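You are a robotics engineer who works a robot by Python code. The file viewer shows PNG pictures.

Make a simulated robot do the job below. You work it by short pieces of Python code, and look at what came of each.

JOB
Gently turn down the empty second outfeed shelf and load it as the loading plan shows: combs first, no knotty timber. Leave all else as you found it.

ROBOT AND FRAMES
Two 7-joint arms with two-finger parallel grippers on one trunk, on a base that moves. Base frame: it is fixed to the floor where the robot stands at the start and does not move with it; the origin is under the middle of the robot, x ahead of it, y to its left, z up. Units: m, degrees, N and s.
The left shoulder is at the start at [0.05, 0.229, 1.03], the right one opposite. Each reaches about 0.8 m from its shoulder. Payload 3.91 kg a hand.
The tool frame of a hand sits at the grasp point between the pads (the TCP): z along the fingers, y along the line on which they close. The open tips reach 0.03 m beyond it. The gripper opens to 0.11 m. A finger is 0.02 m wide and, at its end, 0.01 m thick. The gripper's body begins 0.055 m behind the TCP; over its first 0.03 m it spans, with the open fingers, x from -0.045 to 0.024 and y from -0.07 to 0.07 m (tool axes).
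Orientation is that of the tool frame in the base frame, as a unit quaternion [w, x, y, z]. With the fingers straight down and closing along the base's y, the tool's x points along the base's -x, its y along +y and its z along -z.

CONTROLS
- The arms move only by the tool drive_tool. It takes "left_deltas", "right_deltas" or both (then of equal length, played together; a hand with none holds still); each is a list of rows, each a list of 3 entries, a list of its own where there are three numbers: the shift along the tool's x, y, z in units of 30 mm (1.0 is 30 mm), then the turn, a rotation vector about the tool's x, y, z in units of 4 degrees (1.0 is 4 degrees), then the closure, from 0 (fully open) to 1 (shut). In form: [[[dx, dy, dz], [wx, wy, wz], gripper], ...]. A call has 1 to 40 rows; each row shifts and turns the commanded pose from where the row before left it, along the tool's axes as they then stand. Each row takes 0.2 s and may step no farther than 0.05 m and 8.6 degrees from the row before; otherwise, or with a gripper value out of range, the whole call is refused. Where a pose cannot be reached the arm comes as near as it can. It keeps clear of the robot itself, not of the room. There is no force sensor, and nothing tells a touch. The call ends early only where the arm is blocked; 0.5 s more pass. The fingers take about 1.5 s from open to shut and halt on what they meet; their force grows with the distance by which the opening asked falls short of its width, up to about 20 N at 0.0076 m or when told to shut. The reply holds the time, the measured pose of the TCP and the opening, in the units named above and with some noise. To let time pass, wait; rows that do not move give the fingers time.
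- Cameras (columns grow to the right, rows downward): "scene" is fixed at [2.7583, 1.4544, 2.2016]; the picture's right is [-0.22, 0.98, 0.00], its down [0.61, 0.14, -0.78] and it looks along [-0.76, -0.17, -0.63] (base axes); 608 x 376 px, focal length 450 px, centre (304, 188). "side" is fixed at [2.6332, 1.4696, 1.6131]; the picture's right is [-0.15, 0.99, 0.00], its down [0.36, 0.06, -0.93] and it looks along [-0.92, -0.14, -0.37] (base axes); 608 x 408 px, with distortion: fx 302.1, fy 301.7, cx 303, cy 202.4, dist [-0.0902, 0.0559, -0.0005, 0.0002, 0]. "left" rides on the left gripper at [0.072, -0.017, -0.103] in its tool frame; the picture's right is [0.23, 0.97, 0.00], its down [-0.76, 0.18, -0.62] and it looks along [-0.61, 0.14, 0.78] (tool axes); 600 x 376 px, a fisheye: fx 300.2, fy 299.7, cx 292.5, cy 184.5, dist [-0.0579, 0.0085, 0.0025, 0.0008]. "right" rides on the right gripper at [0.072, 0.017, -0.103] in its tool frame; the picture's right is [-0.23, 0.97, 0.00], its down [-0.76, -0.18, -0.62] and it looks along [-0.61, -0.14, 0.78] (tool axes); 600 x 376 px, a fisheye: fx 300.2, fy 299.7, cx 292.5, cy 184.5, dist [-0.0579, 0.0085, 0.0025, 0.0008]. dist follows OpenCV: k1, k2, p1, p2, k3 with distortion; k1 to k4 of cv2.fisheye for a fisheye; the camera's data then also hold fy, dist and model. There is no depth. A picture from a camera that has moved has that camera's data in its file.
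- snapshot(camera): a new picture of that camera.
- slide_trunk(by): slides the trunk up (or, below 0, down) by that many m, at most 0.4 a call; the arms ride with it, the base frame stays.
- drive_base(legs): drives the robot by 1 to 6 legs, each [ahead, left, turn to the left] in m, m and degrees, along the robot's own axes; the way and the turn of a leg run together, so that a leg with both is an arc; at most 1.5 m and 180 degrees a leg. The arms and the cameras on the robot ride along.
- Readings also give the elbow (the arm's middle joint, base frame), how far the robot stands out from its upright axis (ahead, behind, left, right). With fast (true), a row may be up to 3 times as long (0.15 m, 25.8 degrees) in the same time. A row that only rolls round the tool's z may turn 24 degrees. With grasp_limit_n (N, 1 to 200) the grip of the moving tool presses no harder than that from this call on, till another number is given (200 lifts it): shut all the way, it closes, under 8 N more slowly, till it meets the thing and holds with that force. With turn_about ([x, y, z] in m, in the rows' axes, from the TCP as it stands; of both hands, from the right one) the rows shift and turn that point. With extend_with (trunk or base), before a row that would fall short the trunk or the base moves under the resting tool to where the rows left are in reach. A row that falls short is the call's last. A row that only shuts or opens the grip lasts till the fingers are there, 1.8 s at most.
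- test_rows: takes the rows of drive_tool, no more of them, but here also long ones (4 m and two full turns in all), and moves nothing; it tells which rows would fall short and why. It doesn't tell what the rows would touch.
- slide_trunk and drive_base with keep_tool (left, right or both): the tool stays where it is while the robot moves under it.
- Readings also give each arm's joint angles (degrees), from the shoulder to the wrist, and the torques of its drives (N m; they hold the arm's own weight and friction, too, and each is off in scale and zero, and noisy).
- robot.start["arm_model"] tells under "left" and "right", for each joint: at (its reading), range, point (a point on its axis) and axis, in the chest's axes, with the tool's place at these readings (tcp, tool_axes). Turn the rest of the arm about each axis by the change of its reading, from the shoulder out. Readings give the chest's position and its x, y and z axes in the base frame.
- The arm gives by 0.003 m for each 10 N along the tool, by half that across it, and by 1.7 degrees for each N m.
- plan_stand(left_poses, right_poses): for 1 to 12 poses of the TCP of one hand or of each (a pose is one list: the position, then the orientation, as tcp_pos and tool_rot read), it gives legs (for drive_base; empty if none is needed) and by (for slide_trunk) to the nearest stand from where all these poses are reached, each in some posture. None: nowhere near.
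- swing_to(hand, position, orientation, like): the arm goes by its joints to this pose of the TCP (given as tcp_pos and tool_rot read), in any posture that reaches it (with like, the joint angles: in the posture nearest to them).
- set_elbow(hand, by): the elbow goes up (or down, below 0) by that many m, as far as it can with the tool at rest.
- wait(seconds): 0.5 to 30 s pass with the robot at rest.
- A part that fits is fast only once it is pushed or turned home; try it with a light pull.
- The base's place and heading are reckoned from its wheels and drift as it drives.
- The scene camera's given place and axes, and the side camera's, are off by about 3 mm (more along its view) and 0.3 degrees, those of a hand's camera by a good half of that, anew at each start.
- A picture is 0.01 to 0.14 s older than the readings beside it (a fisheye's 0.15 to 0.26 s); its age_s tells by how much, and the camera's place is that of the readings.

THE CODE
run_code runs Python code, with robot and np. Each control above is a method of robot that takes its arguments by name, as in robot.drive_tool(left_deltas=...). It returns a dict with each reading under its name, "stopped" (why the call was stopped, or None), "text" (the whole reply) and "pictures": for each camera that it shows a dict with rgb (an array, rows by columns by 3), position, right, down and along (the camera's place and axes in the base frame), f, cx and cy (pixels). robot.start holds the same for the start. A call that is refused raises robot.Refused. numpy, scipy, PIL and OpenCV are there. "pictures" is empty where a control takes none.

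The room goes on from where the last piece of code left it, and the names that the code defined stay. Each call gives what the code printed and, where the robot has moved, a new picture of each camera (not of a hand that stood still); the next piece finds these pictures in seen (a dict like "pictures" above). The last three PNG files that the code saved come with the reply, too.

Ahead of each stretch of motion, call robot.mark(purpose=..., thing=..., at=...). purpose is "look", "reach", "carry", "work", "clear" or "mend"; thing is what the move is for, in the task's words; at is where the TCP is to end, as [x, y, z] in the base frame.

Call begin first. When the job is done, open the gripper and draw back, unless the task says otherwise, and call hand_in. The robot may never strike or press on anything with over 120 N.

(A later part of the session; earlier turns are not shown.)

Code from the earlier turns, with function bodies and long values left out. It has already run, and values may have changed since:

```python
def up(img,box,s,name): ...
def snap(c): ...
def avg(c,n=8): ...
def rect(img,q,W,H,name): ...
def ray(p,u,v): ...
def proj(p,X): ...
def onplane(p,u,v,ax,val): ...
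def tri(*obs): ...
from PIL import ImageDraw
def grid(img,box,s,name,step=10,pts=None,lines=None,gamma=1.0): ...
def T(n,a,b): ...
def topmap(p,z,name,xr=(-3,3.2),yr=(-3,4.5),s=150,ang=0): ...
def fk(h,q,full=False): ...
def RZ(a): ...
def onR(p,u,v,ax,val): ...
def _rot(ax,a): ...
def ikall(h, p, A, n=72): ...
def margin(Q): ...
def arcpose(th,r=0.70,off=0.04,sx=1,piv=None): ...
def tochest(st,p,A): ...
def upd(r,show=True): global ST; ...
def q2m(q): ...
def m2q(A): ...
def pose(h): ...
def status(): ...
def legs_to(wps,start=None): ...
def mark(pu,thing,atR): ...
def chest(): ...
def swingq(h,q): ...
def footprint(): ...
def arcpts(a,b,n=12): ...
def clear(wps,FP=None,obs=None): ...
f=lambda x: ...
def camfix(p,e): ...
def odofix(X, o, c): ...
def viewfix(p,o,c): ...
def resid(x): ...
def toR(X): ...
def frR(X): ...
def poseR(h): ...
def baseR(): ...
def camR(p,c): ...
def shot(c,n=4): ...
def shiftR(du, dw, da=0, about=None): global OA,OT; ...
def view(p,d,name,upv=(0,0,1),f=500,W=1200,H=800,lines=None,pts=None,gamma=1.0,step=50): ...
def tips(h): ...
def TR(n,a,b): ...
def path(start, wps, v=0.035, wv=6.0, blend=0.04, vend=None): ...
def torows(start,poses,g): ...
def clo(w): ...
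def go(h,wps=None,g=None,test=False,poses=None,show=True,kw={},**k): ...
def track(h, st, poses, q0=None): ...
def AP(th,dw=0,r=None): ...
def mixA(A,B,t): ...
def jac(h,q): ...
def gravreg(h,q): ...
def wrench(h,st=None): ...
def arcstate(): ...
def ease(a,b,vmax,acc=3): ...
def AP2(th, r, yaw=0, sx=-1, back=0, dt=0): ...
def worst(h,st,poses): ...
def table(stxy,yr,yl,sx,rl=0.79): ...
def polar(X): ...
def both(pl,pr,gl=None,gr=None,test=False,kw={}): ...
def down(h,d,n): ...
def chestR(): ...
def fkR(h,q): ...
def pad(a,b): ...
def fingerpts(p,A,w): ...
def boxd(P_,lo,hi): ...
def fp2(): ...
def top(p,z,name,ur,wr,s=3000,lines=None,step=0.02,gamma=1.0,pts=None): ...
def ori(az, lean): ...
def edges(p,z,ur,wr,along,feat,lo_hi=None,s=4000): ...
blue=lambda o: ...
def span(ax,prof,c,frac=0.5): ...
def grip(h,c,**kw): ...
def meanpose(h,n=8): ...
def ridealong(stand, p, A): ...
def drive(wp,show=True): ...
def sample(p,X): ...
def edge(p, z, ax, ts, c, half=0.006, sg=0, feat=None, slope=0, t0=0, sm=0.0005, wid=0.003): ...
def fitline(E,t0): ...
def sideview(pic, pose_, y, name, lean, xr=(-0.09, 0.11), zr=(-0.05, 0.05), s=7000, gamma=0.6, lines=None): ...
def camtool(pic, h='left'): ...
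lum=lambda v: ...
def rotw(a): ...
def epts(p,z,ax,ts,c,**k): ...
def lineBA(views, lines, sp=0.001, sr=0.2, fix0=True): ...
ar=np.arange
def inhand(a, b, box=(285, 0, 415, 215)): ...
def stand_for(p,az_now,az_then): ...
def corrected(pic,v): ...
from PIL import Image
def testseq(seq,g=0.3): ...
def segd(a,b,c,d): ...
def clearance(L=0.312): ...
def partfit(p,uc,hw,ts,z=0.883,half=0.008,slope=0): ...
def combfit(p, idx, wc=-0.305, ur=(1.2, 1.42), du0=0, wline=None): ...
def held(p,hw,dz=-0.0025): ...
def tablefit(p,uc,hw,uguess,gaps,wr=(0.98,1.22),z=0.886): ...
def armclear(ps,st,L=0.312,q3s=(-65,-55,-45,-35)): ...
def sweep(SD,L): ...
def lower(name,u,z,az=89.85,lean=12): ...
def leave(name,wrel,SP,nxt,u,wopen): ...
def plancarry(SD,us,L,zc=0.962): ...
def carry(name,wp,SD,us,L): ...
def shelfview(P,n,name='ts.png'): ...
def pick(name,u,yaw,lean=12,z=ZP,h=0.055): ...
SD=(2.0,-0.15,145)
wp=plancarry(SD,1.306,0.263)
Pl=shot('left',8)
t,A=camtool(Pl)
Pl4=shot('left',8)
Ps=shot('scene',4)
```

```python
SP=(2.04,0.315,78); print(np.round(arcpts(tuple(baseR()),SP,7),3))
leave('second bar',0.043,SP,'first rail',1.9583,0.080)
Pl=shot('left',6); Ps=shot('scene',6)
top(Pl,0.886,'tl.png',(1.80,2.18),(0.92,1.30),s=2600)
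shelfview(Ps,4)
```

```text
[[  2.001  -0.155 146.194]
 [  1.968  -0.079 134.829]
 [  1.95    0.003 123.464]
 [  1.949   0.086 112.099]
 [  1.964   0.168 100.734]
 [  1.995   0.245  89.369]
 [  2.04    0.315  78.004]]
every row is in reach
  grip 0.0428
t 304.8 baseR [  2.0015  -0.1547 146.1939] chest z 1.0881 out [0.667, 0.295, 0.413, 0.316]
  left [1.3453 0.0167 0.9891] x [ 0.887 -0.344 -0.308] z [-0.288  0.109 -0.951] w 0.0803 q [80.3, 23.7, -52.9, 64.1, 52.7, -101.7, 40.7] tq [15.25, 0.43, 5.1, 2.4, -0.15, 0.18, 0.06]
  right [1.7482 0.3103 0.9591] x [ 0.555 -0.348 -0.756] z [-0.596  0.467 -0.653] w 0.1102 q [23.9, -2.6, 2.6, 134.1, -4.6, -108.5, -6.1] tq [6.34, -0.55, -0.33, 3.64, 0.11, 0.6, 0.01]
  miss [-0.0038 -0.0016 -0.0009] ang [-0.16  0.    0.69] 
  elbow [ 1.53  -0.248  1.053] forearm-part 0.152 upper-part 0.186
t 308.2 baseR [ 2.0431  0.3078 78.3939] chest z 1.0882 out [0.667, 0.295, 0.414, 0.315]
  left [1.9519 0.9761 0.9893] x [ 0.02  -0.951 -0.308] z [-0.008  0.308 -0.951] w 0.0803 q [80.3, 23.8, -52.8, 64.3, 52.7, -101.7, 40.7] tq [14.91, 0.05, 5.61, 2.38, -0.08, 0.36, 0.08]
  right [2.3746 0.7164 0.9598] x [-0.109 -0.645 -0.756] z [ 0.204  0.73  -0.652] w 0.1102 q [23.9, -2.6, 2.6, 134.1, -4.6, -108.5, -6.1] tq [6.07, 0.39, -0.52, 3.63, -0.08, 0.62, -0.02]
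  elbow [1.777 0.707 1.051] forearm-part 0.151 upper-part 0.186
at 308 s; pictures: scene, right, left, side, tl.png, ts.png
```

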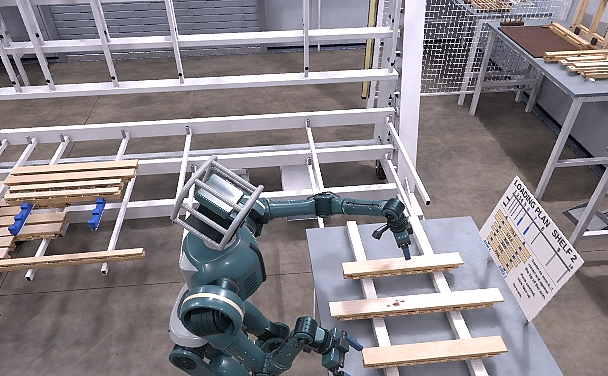

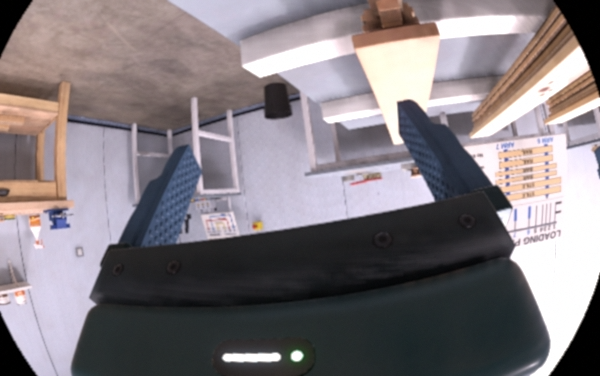

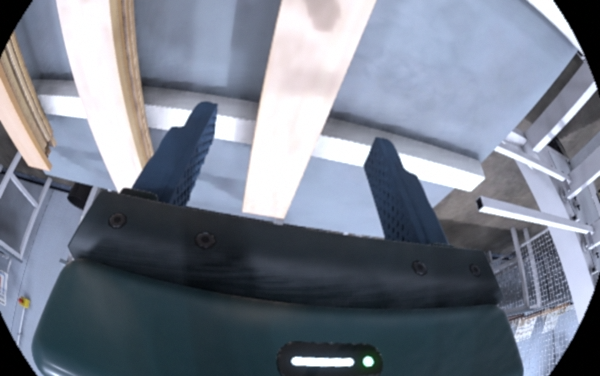

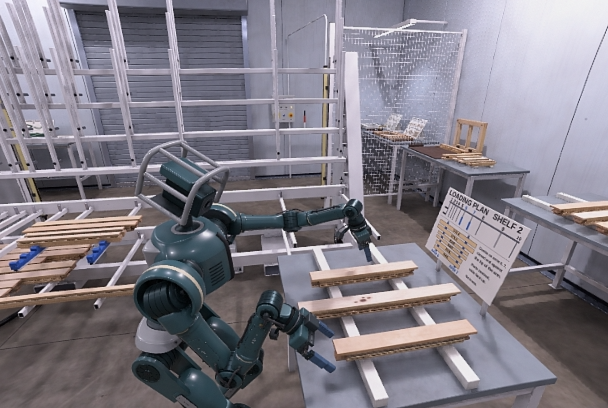

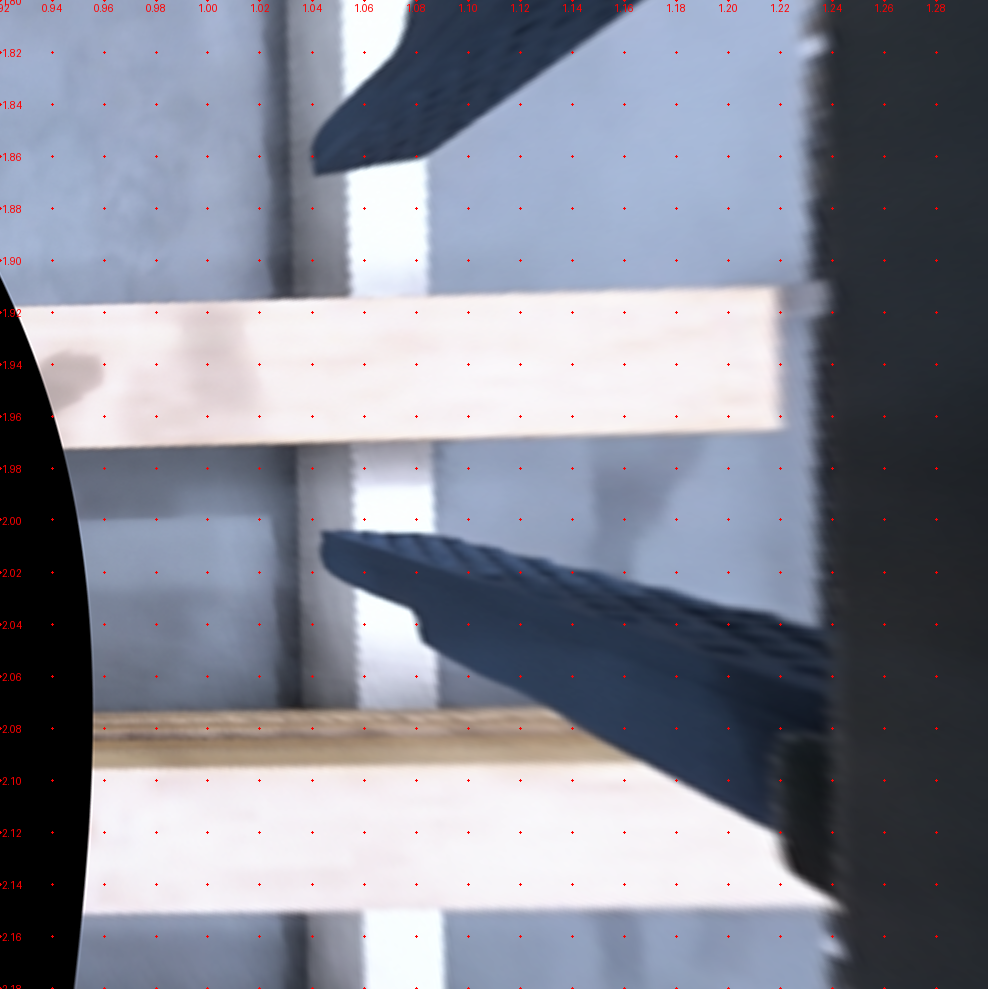

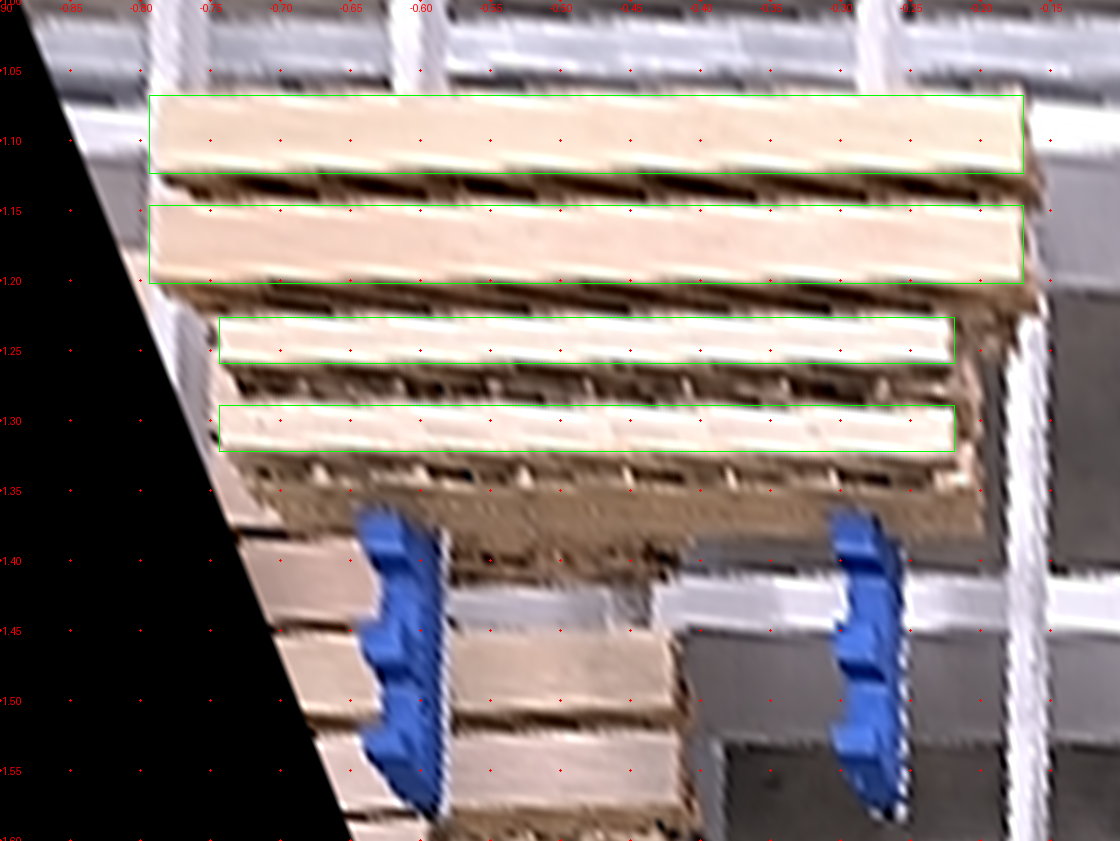

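```python
c,yaw,wc=tablefit(Pl,1.9583,0.028,1.943,[(1.86,1.89),(1.98,2.01),(2.06,2.10)],wr=(0.97,1.2))
print(c,yaw,wc)
print('end',fitline(edge(Pl,0.886,0,ar(1.92,1.96,0.003),1.22,half=0.01,sg=-1,wid=0.001),c))
shiftR(1.9583-c,0.995-wc,yaw+0.62,about=(c,wc))
Pr=shot('right',8)
def endview(P,w,ur,zr,name,s=9000):
    us=ar(ur[0],ur[1],1/s); zs=ar(zr[1],zr[0],-1/s); U,Z=np.meshgrid(us,zs); o=sample(P,np.stack([U,np.full(U.shape,w),Z],-1))
    im=Image.fromarray(o.astype(np.uint8)); d=ImageDraw.Draw(im)
    for u in ar(ur[0],ur[1],0.01):
        d.text(((u-ur[0])*s,2),'%.2f'%u,fill=(255,0,0))
        for z in ar(zr[0],zr[1],0.01): d.ellipse([(u-ur[0])*s-1,(zr[1]-z)*s-1,(u-ur[0])*s+1,(zr[1]-z)*s+1],fill=(255,0,0))
    for z in ar(zr[0],zr[1],0.01): d.text((2,(zr[1]-z)*s),'%.2f'%z,fill=(255,0,0))
    im.save(name)
endview(Pr,0.761,(2.27,2.39),(0.80,0.90),'e.png'); print(Pr['position'])
```

```text
(1.916, -1.481, 0.11, 19, 23) (1.97111, -1.579, 0.12, 23, 23) centre 1.9436 width 0.0551 yaw -1.53
  batten (1.10676, 1.227, 0.38, 50, 51) (1.14612, 1.189, 0.41, 44, 51)
1.943555 -1.53 0.9864400000000001
end (1.21922, 1.947, 0.48, 14, 14)
[2.3374 0.6017 0.9714]
at 308 s; pictures: e.png
```

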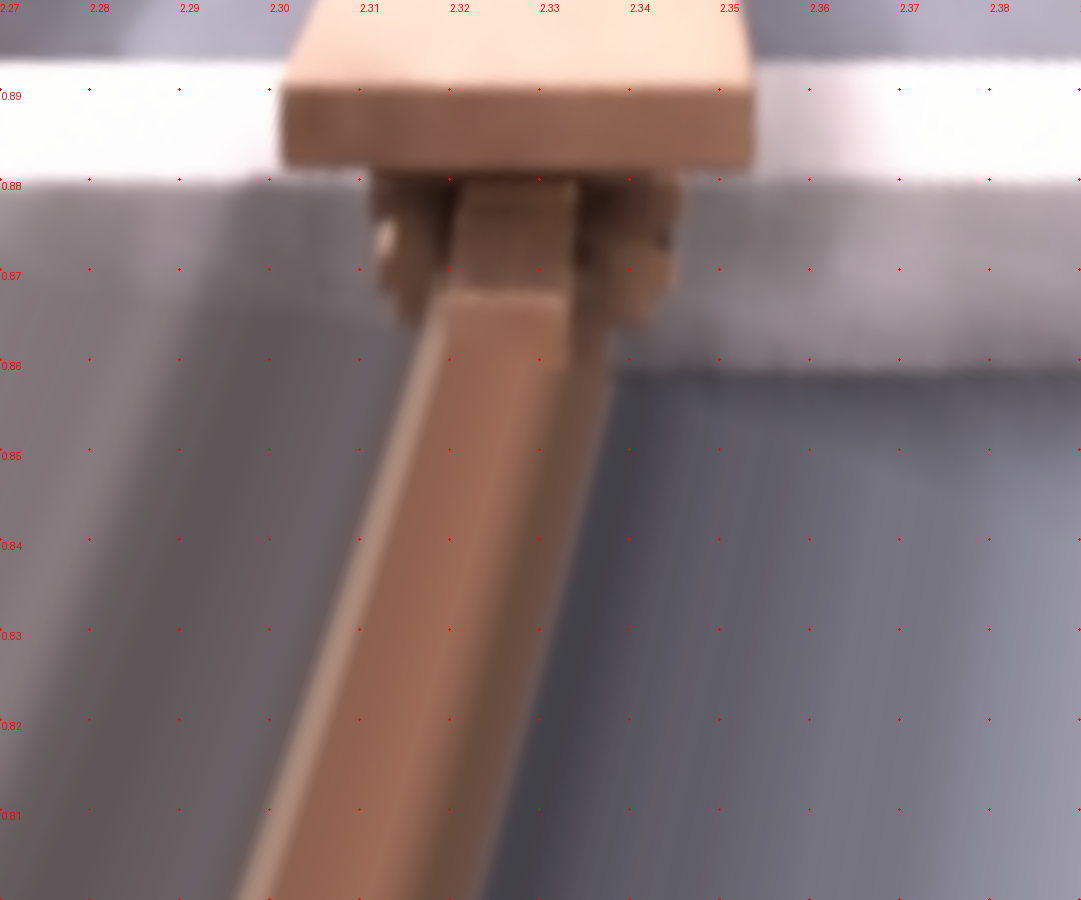

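```python
Pg=pick('first rail',1.9583,-0.62,z=0.888,h=0.05)
Pl=shot('left',4)
held(Pl,0.028)
top(Pg,0.886,'tl.png',(1.87,2.06),(0.92,1.08),s=4500,step=0.01)
SD=(2.02,-0.10,149)
wp=plancarry(SD,1.378,0.234)
print(np.round(arcpts(tuple(baseR()),SD,7),3))
```

```text
t 310.7 baseR [ 2.0474  0.3151 77.4839] chest z 1.0875 out [0.68, 0.295, 0.403, 0.316]
  left [1.9582 0.9954 0.8892] x [ 0.01  -0.978 -0.209] z [-0.008  0.209 -0.978] w 0.0803 q [72.7, 22.0, -53.6, 56.0, 51.6, -94.5, 36.8] tq [15.48, 0.4, 5.1, 2.79, 0.03, 0.16, 0.05]
  right [2.3864 0.7181 0.9598] x [-0.119 -0.643 -0.756] z [ 0.215  0.727 -0.652] w 0.1102 q [23.9, -2.6, 2.6, 134.1, -4.6, -108.5, -6.1] tq [5.92, -0.06, -0.39, 3.34, 0.08, 0.54, -0.04]
  miss [-0.0001  0.0009  0.0012] ang [0.09 0.32 0.02] 
  elbow [1.795 0.712 1.011] forearm-part 0.173 upper-part 0.207
  grip 0.056
t 311.9 baseR [ 2.0473  0.3151 77.4839] chest z 1.0875 out [0.68, 0.295, 0.404, 0.316]
  left [1.9585 0.9953 0.8893] x [ 0.011 -0.978 -0.208] z [ 0.001  0.208 -0.978] w 0.056 q [72.6, 22.1, -53.3, 56.1, 51.8, -94.5, 36.7] tq [15.74, 0.26, 5.1, 2.64, -0.1, 0.13, 0.01]
  right [2.3865 0.718  0.9598] x [-0.119 -0.643 -0.756] z [ 0.215  0.727 -0.652] w 0.1102 q [23.9, -2.6, 2.6, 134.1, -4.6, -108.5, -6.1] tq [5.95, 0.27, -0.21, 3.52, 0.06, 0.59, -0.03]
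  held (1.92901, -0.864, 0.05, 14, 16) (1.98363, -0.864, 0.04, 15, 16) centre-TCP -0.0008 width 0.0546 yaw -0.86 tool yaw -0.69
ends max w 1.229 first rows [[-0.0, -0.0, 0.003], [-0.0, -0.001, 0.01], [-0.0, -0.003, 0.025], [-0.0, -0.006, 0.047], [-0.009, -0.013, 0.066], [-0.03, -0.023, 0.078], [-0.062, -0.036, 0.083]]
-55 min dist 0.108 at row 9, q3 -54 elbow z 1.051
-45 min dist 0.092 at row 9, q3 -45 elbow z 1.033
19 rows: every row is in reach
[[  2.047   0.315  77.484]
 [  2.006   0.254  89.404]
 [  1.979   0.185 101.324]
 [  1.967   0.112 113.244]
 [  1.97    0.038 125.164]
 [  1.988  -0.034 137.084]
 [  2.02   -0.1   149.004]]
at 312 s; pictures: scene, left, side, tl.png
```

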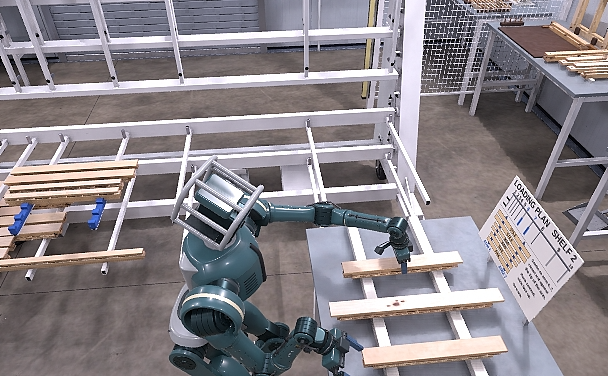

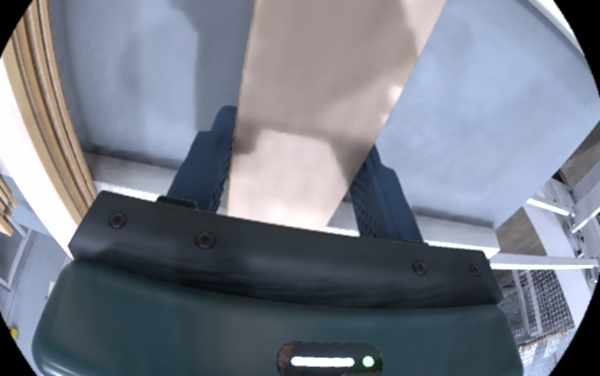

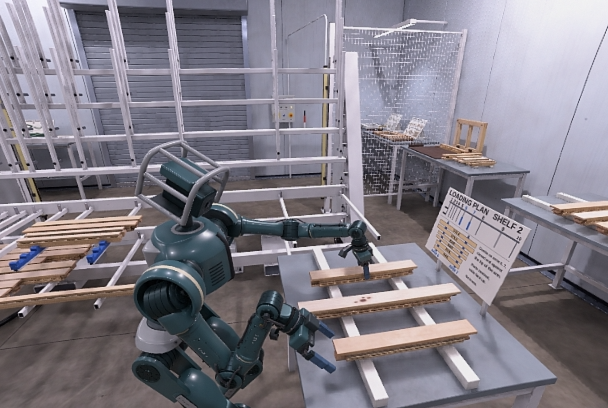

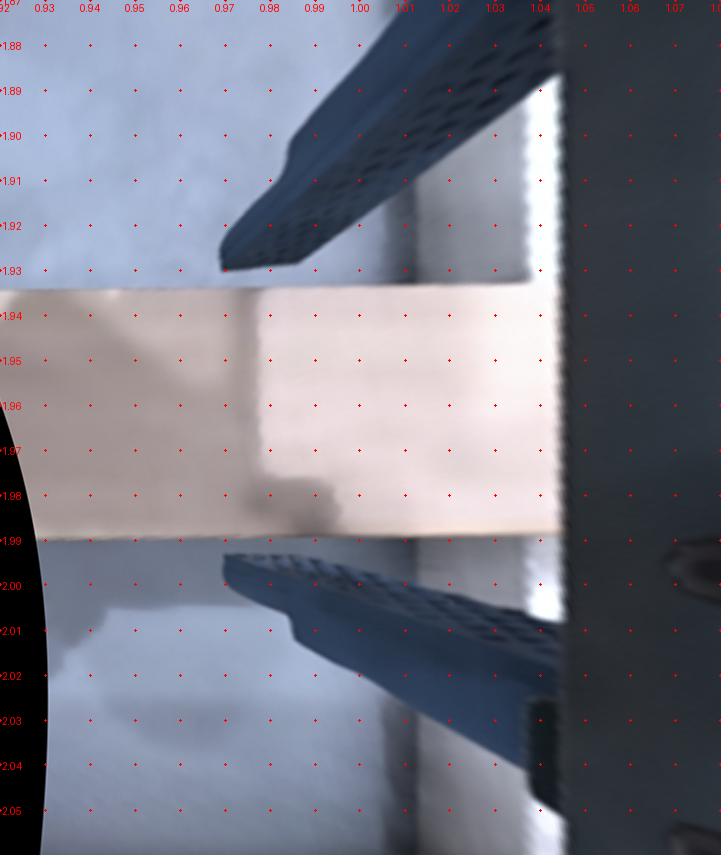

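```python
carry('first rail',wp,SD,1.378,0.234)
Pl=shot('left',8)
top(Pl,0.7985,'tl.png',(1.05,1.63),(-0.6,-0.15),s=2000,step=0.02); print(Pl['position'])
```

```text
t 316.2 baseR [ 2.0473  0.3152 77.4839] chest z 1.0874 out [0.499, 0.295, 0.755, 0.315]
  left [1.4798 0.8032 0.9617] x [-0.928 -0.309 -0.21 ] z [ 0.2    0.066 -0.978] w 0.056 q [52.1, 85.8, -34.7, 60.7, 91.3, -102.9, -84.0] tq [7.0, 11.06, 6.78, 1.31, 0.48, 0.11, 0.03]
  right [2.3862 0.7184 0.9597] x [-0.119 -0.643 -0.756] z [ 0.215  0.727 -0.652] w 0.1102 q [23.9, -2.6, 2.6, 134.1, -4.6, -108.5, -6.1] tq [6.22, 0.24, -0.56, 3.61, 0.02, 0.61, -0.01]
  miss [-0.0026 -0.     -0.0003] ang [-0.01 -0.14 -0.07] 
  elbow [1.54  0.512 1.081] forearm-part 0.181 upper-part 0.318
  force on hand room [-0.7  2.3 -5.1] tool [1.  2.4 5. ] moment tool [0.35 0.6  0.03]
  swept min u 1.080 max w 0.877
t 319.8 baseR [  2.0115  -0.1006 147.9839] chest z 1.0881 out [0.499, 0.295, 0.754, 0.315]
  left [ 1.3622 -0.4641  0.9623] x [-0.023 -0.978 -0.206] z [ 0.005  0.206 -0.978] w 0.056 q [52.1, 85.8, -34.8, 60.8, 91.2, -102.9, -83.9] tq [7.24, 11.03, 7.28, 0.81, 0.56, 0.15, 0.0]
  right [1.75   0.3591 0.9596] x [ 0.565 -0.332 -0.755] z [-0.609  0.45  -0.654] w 0.1102 q [23.9, -2.6, 2.6, 134.1, -4.6, -108.5, -6.1] tq [6.14, -0.51, -0.09, 3.88, 0.1, 0.56, -0.05]
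  elbow [ 1.653 -0.506  1.085] forearm-part 0.182 upper-part 0.317
[ 1.377  -0.556   1.0487]
at 320 s; pictures: scene, right, left, side, tl.png
```

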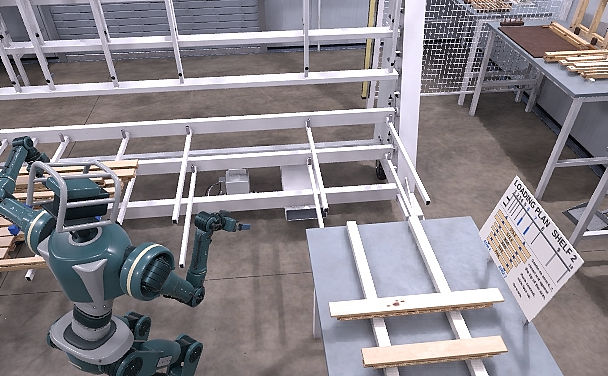

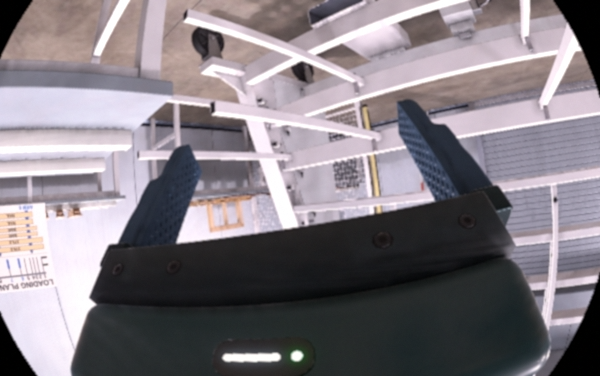

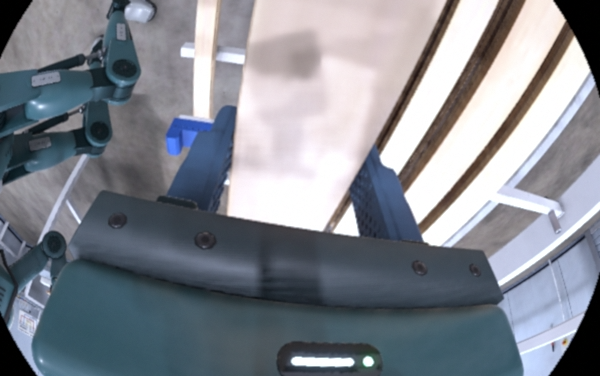

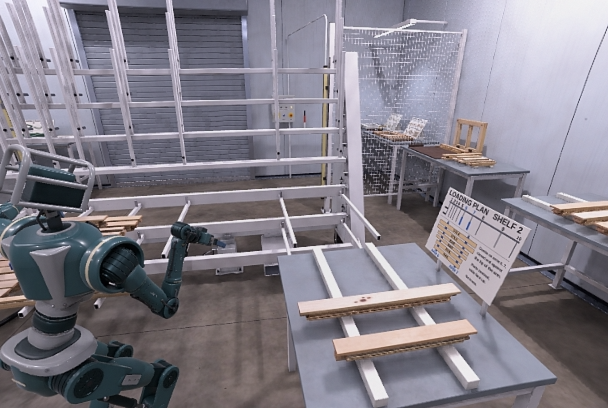

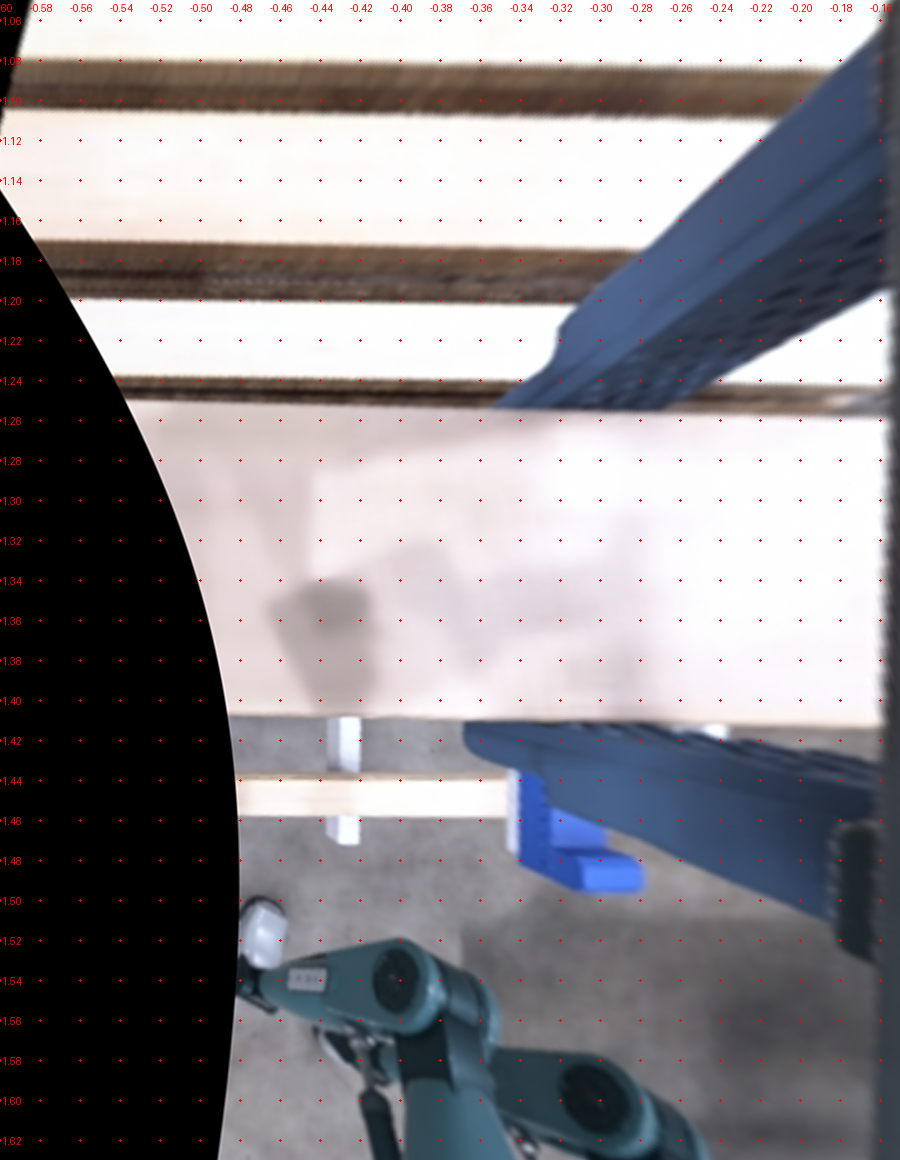

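```python
print('end tooth far edge',np.median(edge(Pl,0.7985,1,ar(-0.296,-0.286,0.002),1.496,half=0.006,sg=-1,feat=blue,wid=0.001)[:,1]))
print('comb low edge',fitline(edge(Pl,0.7985,0,ar(1.442,1.472,0.002),-0.341,half=0.006,sg=1,feat=blue,wid=0.002),1.46))
print('comb far edge',np.median(edge(Pl,0.7985,0,ar(1.486,1.493,0.001),-0.278,half=0.005,sg=-1,feat=blue,wid=0.001)[:,1]))
print('bar',fitline(edge(Pl,0.7985,1,np.r_[ar(-0.475,-0.445,0.005),ar(-0.41,-0.355,0.005)],1.458,half=0.005,sg=-1),-0.48))
for nm,u,sg,ts in (('A near',1.124,-1,ar(-0.56,-0.26,0.005)),('B far',1.1465,1,ar(-0.56,-0.28,0.005)),('B near',1.2025,-1,ar(-0.55,-0.34,0.005)),('bar far',1.2265,1,ar(-0.55,-0.36,0.005)),('bar near',1.2595,-1,ar(-0.53,-0.38,0.005))):
    f=fitline(edge(Pl,0.8315,1,ts,u-0.003,half=0.005,sg=sg,slope=0.012,t0=-0.47),-0.465); print(nm,u,f,round((f[0]-u)*1000,1))
t,A=camtool(Pl)
print('held -u',fitline(edge(Pl,t[2]-0.0025,1,t[1]+np.r_[ar(-0.07,-0.025,0.003),ar(0.02,0.04,0.003)],t[0]-0.029,half=0.003,sg=1,wid=0.001,slope=0.02,t0=t[1]),t[1]),t)
print('held +u',fitline(edge(Pl,t[2]-0.0025,1,t[1]+ar(-0.06,-0.045,0.001),t[0]+0.027,half=0.003,sg=-1,wid=0.001,slope=0.02,t0=t[1]),t[1]-0.05),t)
print('tool yaw',np.degrees(np.arctan2(A[1,1],-A[0,1])))
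```

```text
end tooth far edge 1.49635
comb low edge (-0.34083, -0.361, 0.06, 15, 16)
comb far edge -0.2784
bar (1.45764, 0.392, 0.1, 17, 17)
A near 1.124 (1.11999, 0.713, 0.09, 60, 61) -4.0
B far 1.1465 (1.14211, 0.78, 0.09, 51, 57) -4.4
B near 1.2025 (1.19898, 0.957, 0.06, 39, 42) -3.5
bar far 1.2265 (1.22388, 0.723, 0.06, 39, 39) -2.6
bar near 1.2595 (1.25702, 0.672, 0.06, 31, 31) -2.5
held -u (1.33414, 1.417, 0.04, 23, 23) [ 1.3623 -0.4638  0.9628]
held +u (1.38733, -2.944, 0.25, 15, 15) [ 1.3623 -0.4638  0.9628]
tool yaw 1.3811408782764685
at 320 s; pictures: none, as the robot has not moved
```

```python
shiftR(0.0006,-0.0172,0.8,about=(1.378,-0.4638))
lower('first rail',1.3788,0.8335,az=89.95)
Pl4=shot('left',8); Ps=shot('scene',4); Pd=shot('side',4)
top(Pl4,0.8325,'tl.png',(1.22,1.52),(-0.56,-0.36),s=3600,step=0.01)
grid(Ps['rgb'],(60,150,160,230),10,'g.png',step=20)
```

```text
t 322.2 baseR [  2.0072  -0.1093 148.7839] chest z 1.0882 out [0.499, 0.295, 0.747, 0.316]
  left [ 1.3794 -0.4839  0.8361] x [-0.001 -0.978 -0.209] z [ 0.002  0.209 -0.978] w 0.056 q [35.3, 91.0, -50.1, 65.8, 109.3, -76.0, -87.1] tq [5.21, 12.2, 6.31, -1.79, 0.09, 0.22, -0.05]
  right [1.7393 0.347  0.9595] x [ 0.569 -0.324 -0.756] z [-0.616  0.441 -0.652] w 0.1102 q [23.9, -2.6, 2.6, 134.1, -4.6, -108.5, -6.1] tq [5.64, 0.02, -0.37, 3.34, 0.1, 0.64, -0.01]
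  miss [ 0.0006 -0.0009  0.0026] ang [ 0.08 -0.1  -0.03] 
  force on hand room [ 0.3  2.  -1.6] tool [-1.6 -0.4  1.9] moment tool [ 0.09  0.73 -0.04]
at 322 s; pictures: scene, left, side, tl.png, g.png
```

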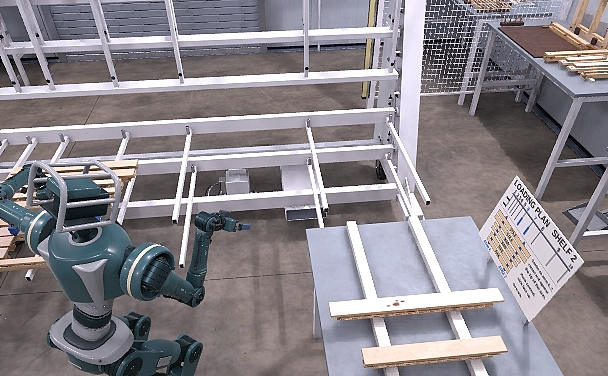

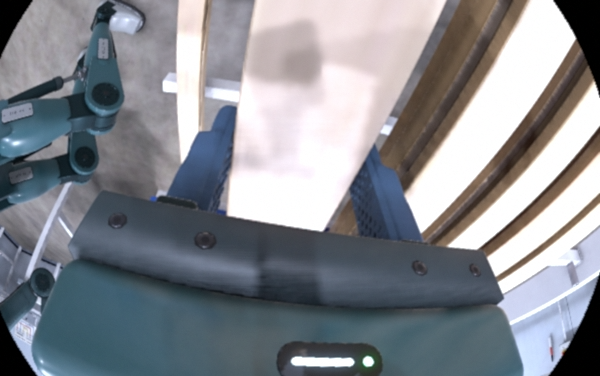

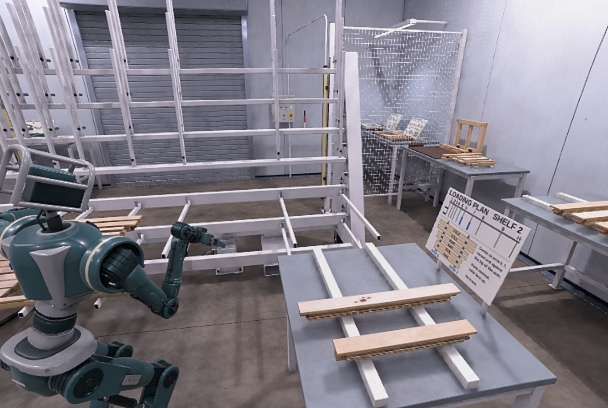

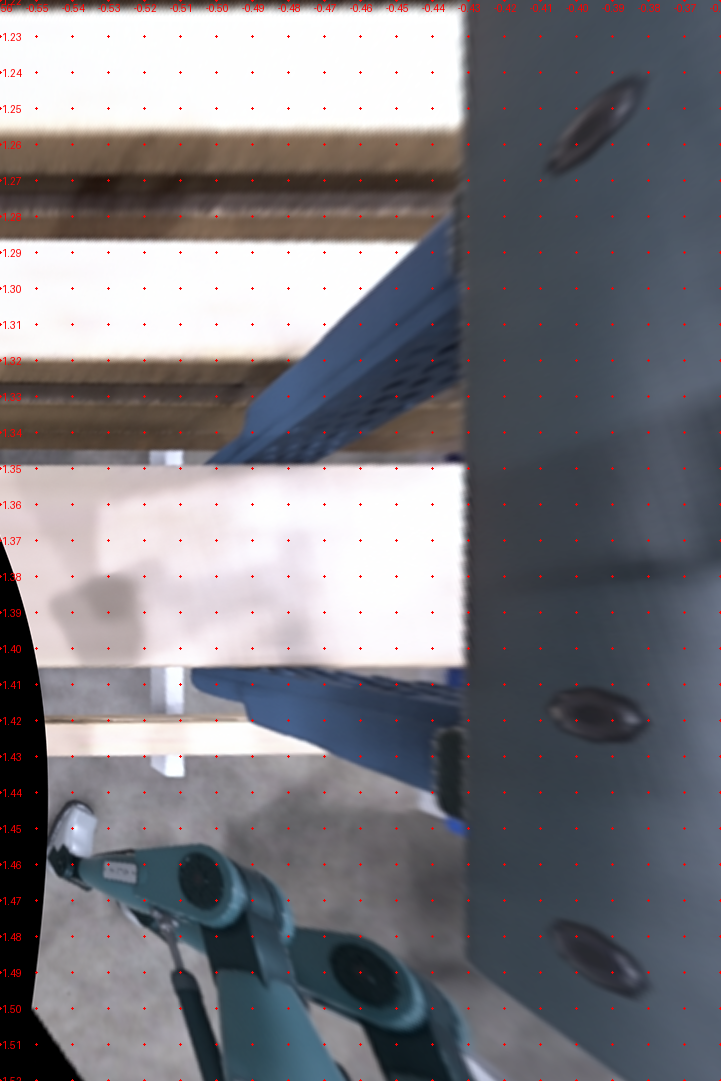

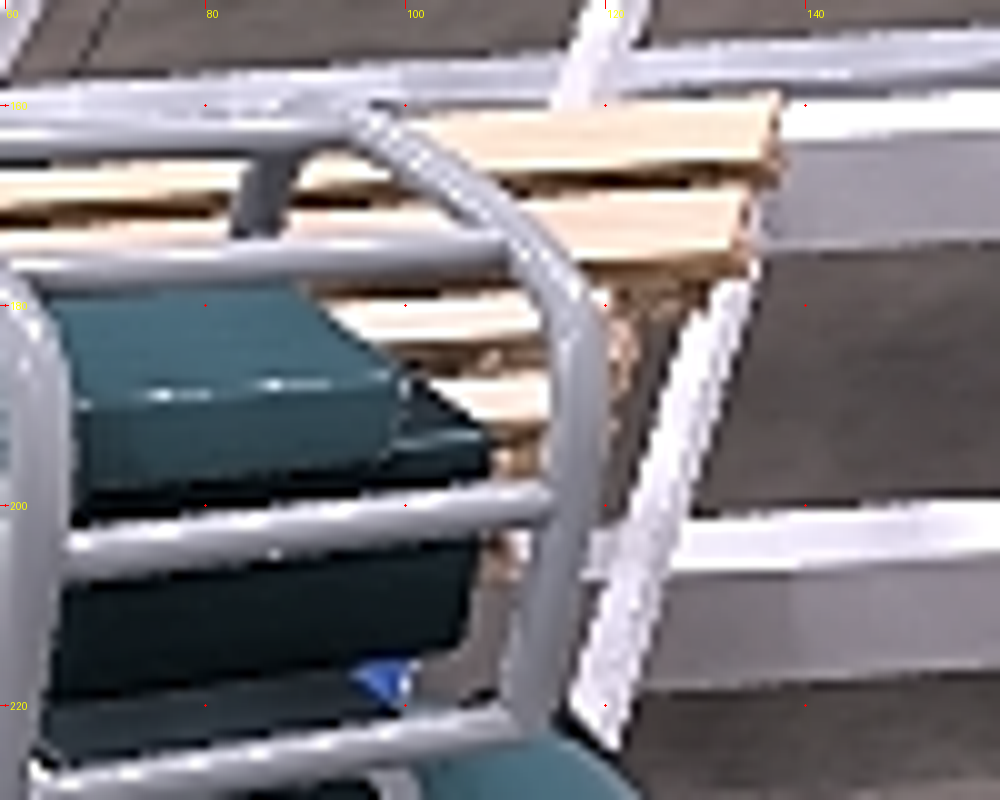

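```python
SP=(2.30,0.315,70); print(np.round(arcpts(tuple(baseR()),SP,7),3))
leave('first rail',0.066,SP,'second rail',2.328,0.080)
Pl=shot('left',6); Ps=shot('scene',6)
top(Pl,0.886,'tl.png',(2.14,2.52),(0.92,1.30),s=2600)
shelfview(Ps,5)
```

```text
[[  2.007  -0.109 148.784]
 [  2.01   -0.016 135.654]
 [  2.034   0.073 122.524]
 [  2.078   0.155 109.394]
 [  2.139   0.225  96.264]
 [  2.214   0.279  83.134]
 [  2.3     0.315  70.004]]
every row is in reach
  grip 0.0659
t 327.7 baseR [  2.0072  -0.1093 148.7839] chest z 1.0852 out [0.676, 0.295, 0.395, 0.316]
  left [1.3528 0.0479 0.9903] x [ 0.933 -0.185 -0.309] z [-0.304  0.055 -0.951] w 0.0803 q [80.9, 20.1, -51.9, 61.4, 48.9, -103.8, 47.5] tq [15.51, 0.25, 5.14, 2.47, -0.03, 0.31, 0.0]
  right [1.7393 0.3469 0.9596] x [ 0.569 -0.325 -0.755] z [-0.613  0.443 -0.654] w 0.1102 q [24.6, -2.5, 2.6, 134.1, -4.7, -109.2, -6.2] tq [6.64, -0.41, -0.42, 3.56, 0.11, 0.57, -0.02]
  miss [-0.0026 -0.0006  0.0003] ang [-0.28  0.06  0.1 ] 
  elbow [ 1.547 -0.201  1.05 ] forearm-part 0.156 upper-part 0.215
t 332.1 baseR [ 2.3015  0.3049 70.3839] chest z 1.0858 out [0.675, 0.295, 0.396, 0.316]
  left [2.3215 0.9811 0.9896] x [ 0.004 -0.951 -0.308] z [-0.005  0.308 -0.951] w 0.0803 q [80.9, 20.2, -51.8, 61.5, 49.0, -103.7, 47.5] tq [14.59, -0.21, 5.17, 2.46, -0.06, 0.28, 0.01]
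  right [2.6912 0.6632 0.9595] x [-0.203 -0.623 -0.756] z [ 0.309  0.692 -0.653] w 0.1102 q [24.6, -2.6, 2.6, 134.1, -4.6, -109.2, -6.2] tq [6.02, 0.1, -0.62, 3.56, -0.05, 0.6, -0.03]
  elbow [2.116 0.739 1.05 ] forearm-part 0.156 upper-part 0.216
at 332 s; pictures: scene, right, left, side, tl.png, ts.png
```

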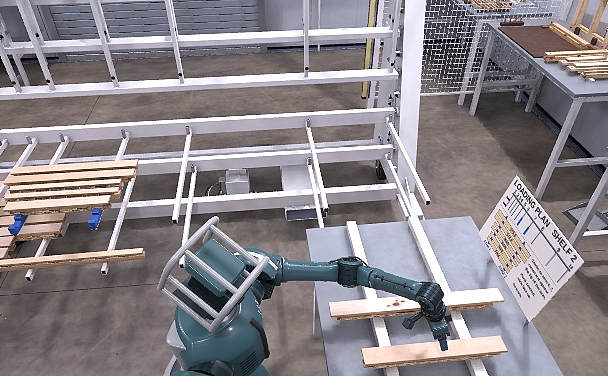

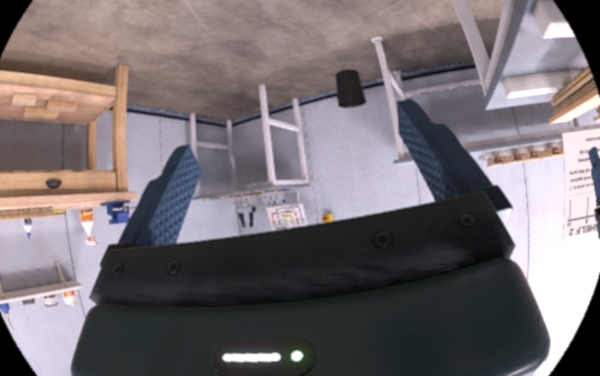

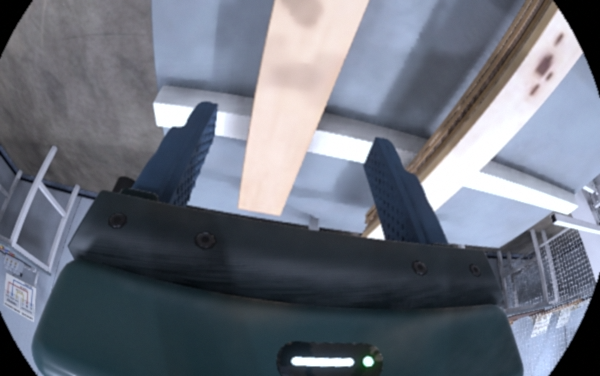

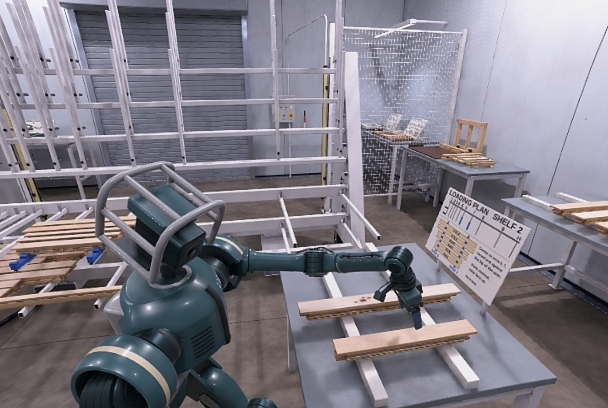

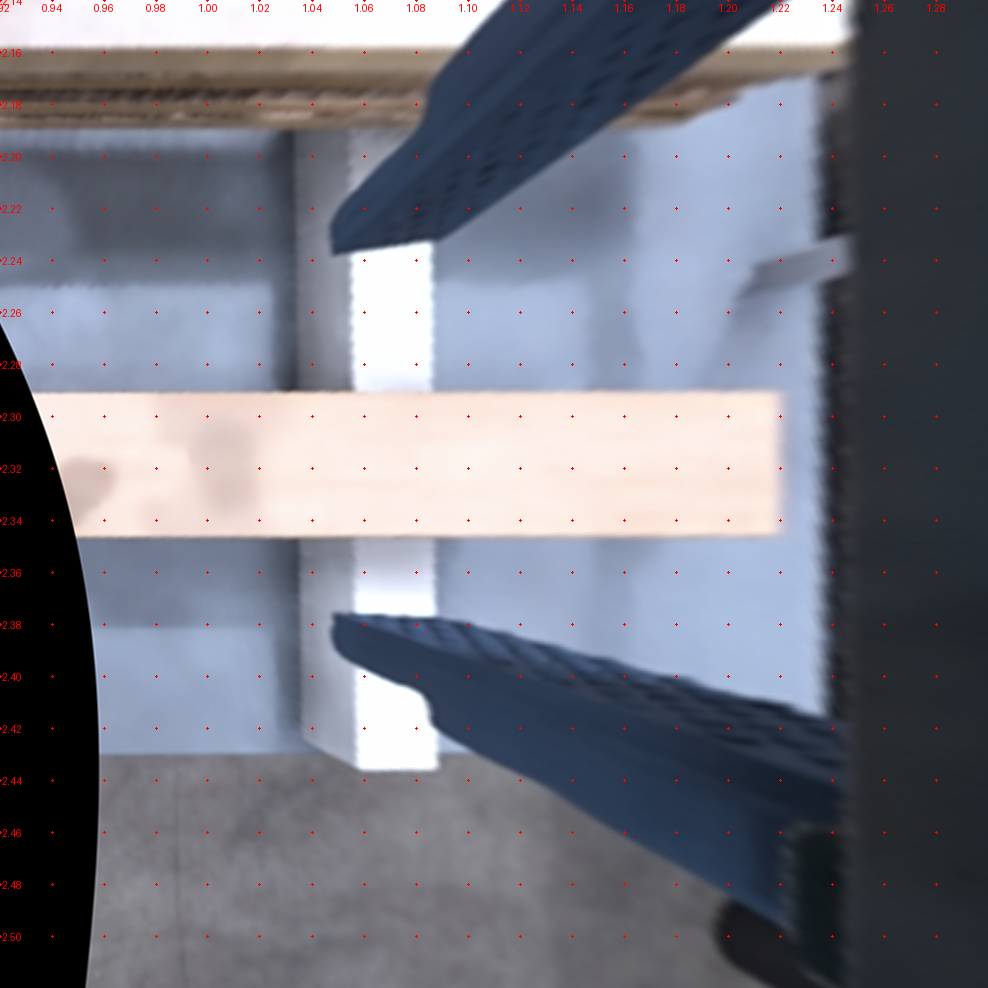

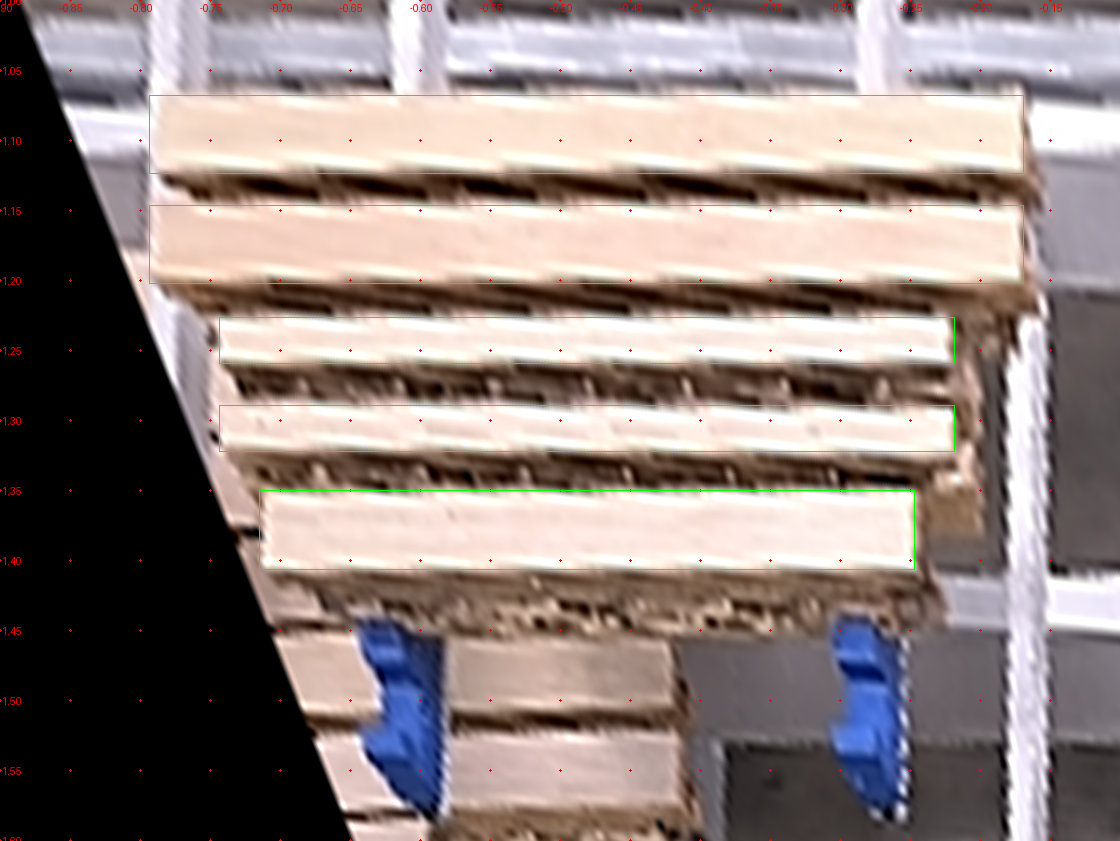

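```python
c,yaw,wc=tablefit(Pl,2.328,0.028,2.3185,[(2.21,2.27),(2.36,2.385)],wr=(0.97,1.2))
print(c,yaw,wc)
print('end',fitline(edge(Pl,0.886,0,ar(2.297,2.34,0.003),1.221,half=0.01,sg=-1,wid=0.001),c))
assert abs(c-2.3185)<0.002 and abs(yaw+0.1)<0.3 and abs(wc-0.987)<0.004
shiftR(2.328-c,0.995-wc,yaw-0.27,about=(c,wc))
Pg=pick('second rail',2.328,0.27,z=0.888,h=0.05)
Pl=shot('left',4)
held(Pl,0.028)
top(Pg,0.886,'tl.png',(2.24,2.43),(0.92,1.08),s=4500,step=0.01)
SD=(2.13,-0.15,148)
wp=plancarry(SD,1.457,0.234)
print(np.round(arcpts(tuple(baseR()),SD,7),3))
```

```text
(2.29091, -0.118, 0.11, 19, 23) (2.34618, -0.182, 0.17, 23, 23) centre 2.3185 width 0.0553 yaw -0.15
  batten (1.10611, 0.51, 0.28, 41, 44) (1.14604, 0.491, 0.31, 41, 44)
2.318545 -0.15 0.9860749999999999
end (1.2194, 0.007, 0.48, 15, 15)
t 334.6 baseR [ 2.3062  0.3141 69.9639] chest z 1.0858 out [0.68, 0.295, 0.39, 0.316]
  left [2.3264 0.9943 0.8883] x [-0.006 -0.978 -0.21 ] z [ 0.     0.21  -0.978] w 0.0803 q [72.3, 19.2, -51.9, 55.6, 48.4, -96.5, 44.6] tq [15.29, -0.33, 4.79, 2.89, -0.01, 0.13, 0.02]
  right [2.6987 0.6695 0.9593] x [-0.208 -0.621 -0.756] z [ 0.314  0.689 -0.653] w 0.1102 q [24.6, -2.6, 2.6, 134.1, -4.7, -109.2, -6.2] tq [6.26, -0.01, -0.51, 3.5, 0.12, 0.56, 0.0]
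  miss [-0.0016 -0.0002  0.0003] ang [ 0.11  0.04 -0.05] 
  elbow [2.124 0.745 1.008] forearm-part 0.176 upper-part 0.234
  grip 0.0562
t 335.8 baseR [ 2.3062  0.3141 69.9639] chest z 1.0858 out [0.68, 0.295, 0.389, 0.316]
  left [2.3268 0.9941 0.8883] x [-0.006 -0.978 -0.21 ] z [ 0.     0.21  -0.978] w 0.0562 q [72.3, 19.2, -51.9, 55.6, 48.4, -96.5, 44.6] tq [15.83, -0.15, 4.61, 2.35, -0.14, 0.12, 0.03]
  right [2.6987 0.6695 0.9593] x [-0.208 -0.621 -0.756] z [ 0.314  0.689 -0.653] w 0.1102 q [24.6, -2.6, 2.6, 134.1, -4.7, -109.2, -6.2] tq [6.28, 0.1, -0.48, 4.02, 0.12, 0.56, 0.01]
  held (2.29741, 0.106, 0.04, 16, 16) (2.35474, 3.21, 0.29, 16, 16) centre-TCP -0.0002 width 0.0573 yaw 1.66 tool yaw 0.26
ends max w 1.228 first rows [[-0.0, -0.0, 0.003], [-0.0, -0.001, 0.011], [-0.0, -0.003, 0.026], [-0.001, -0.007, 0.048], [-0.011, -0.011, 0.068], [-0.033, -0.017, 0.08], [-0.067, -0.023, 0.083]]
-55 min dist 0.108 at row 10, q3 -53 elbow z 1.050
-45 min dist 0.092 at row 9, q3 -45 elbow z 1.028
19 rows: every row is in reach
[[  2.306   0.314  69.964]
 [  2.235   0.261  82.971]
 [  2.177   0.193  95.977]
 [  2.136   0.113 108.984]
 [  2.114   0.027 121.991]
 [  2.112  -0.063 134.997]
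 [  2.13   -0.15  148.004]]
at 336 s; pictures: scene, left, side, tl.png
```

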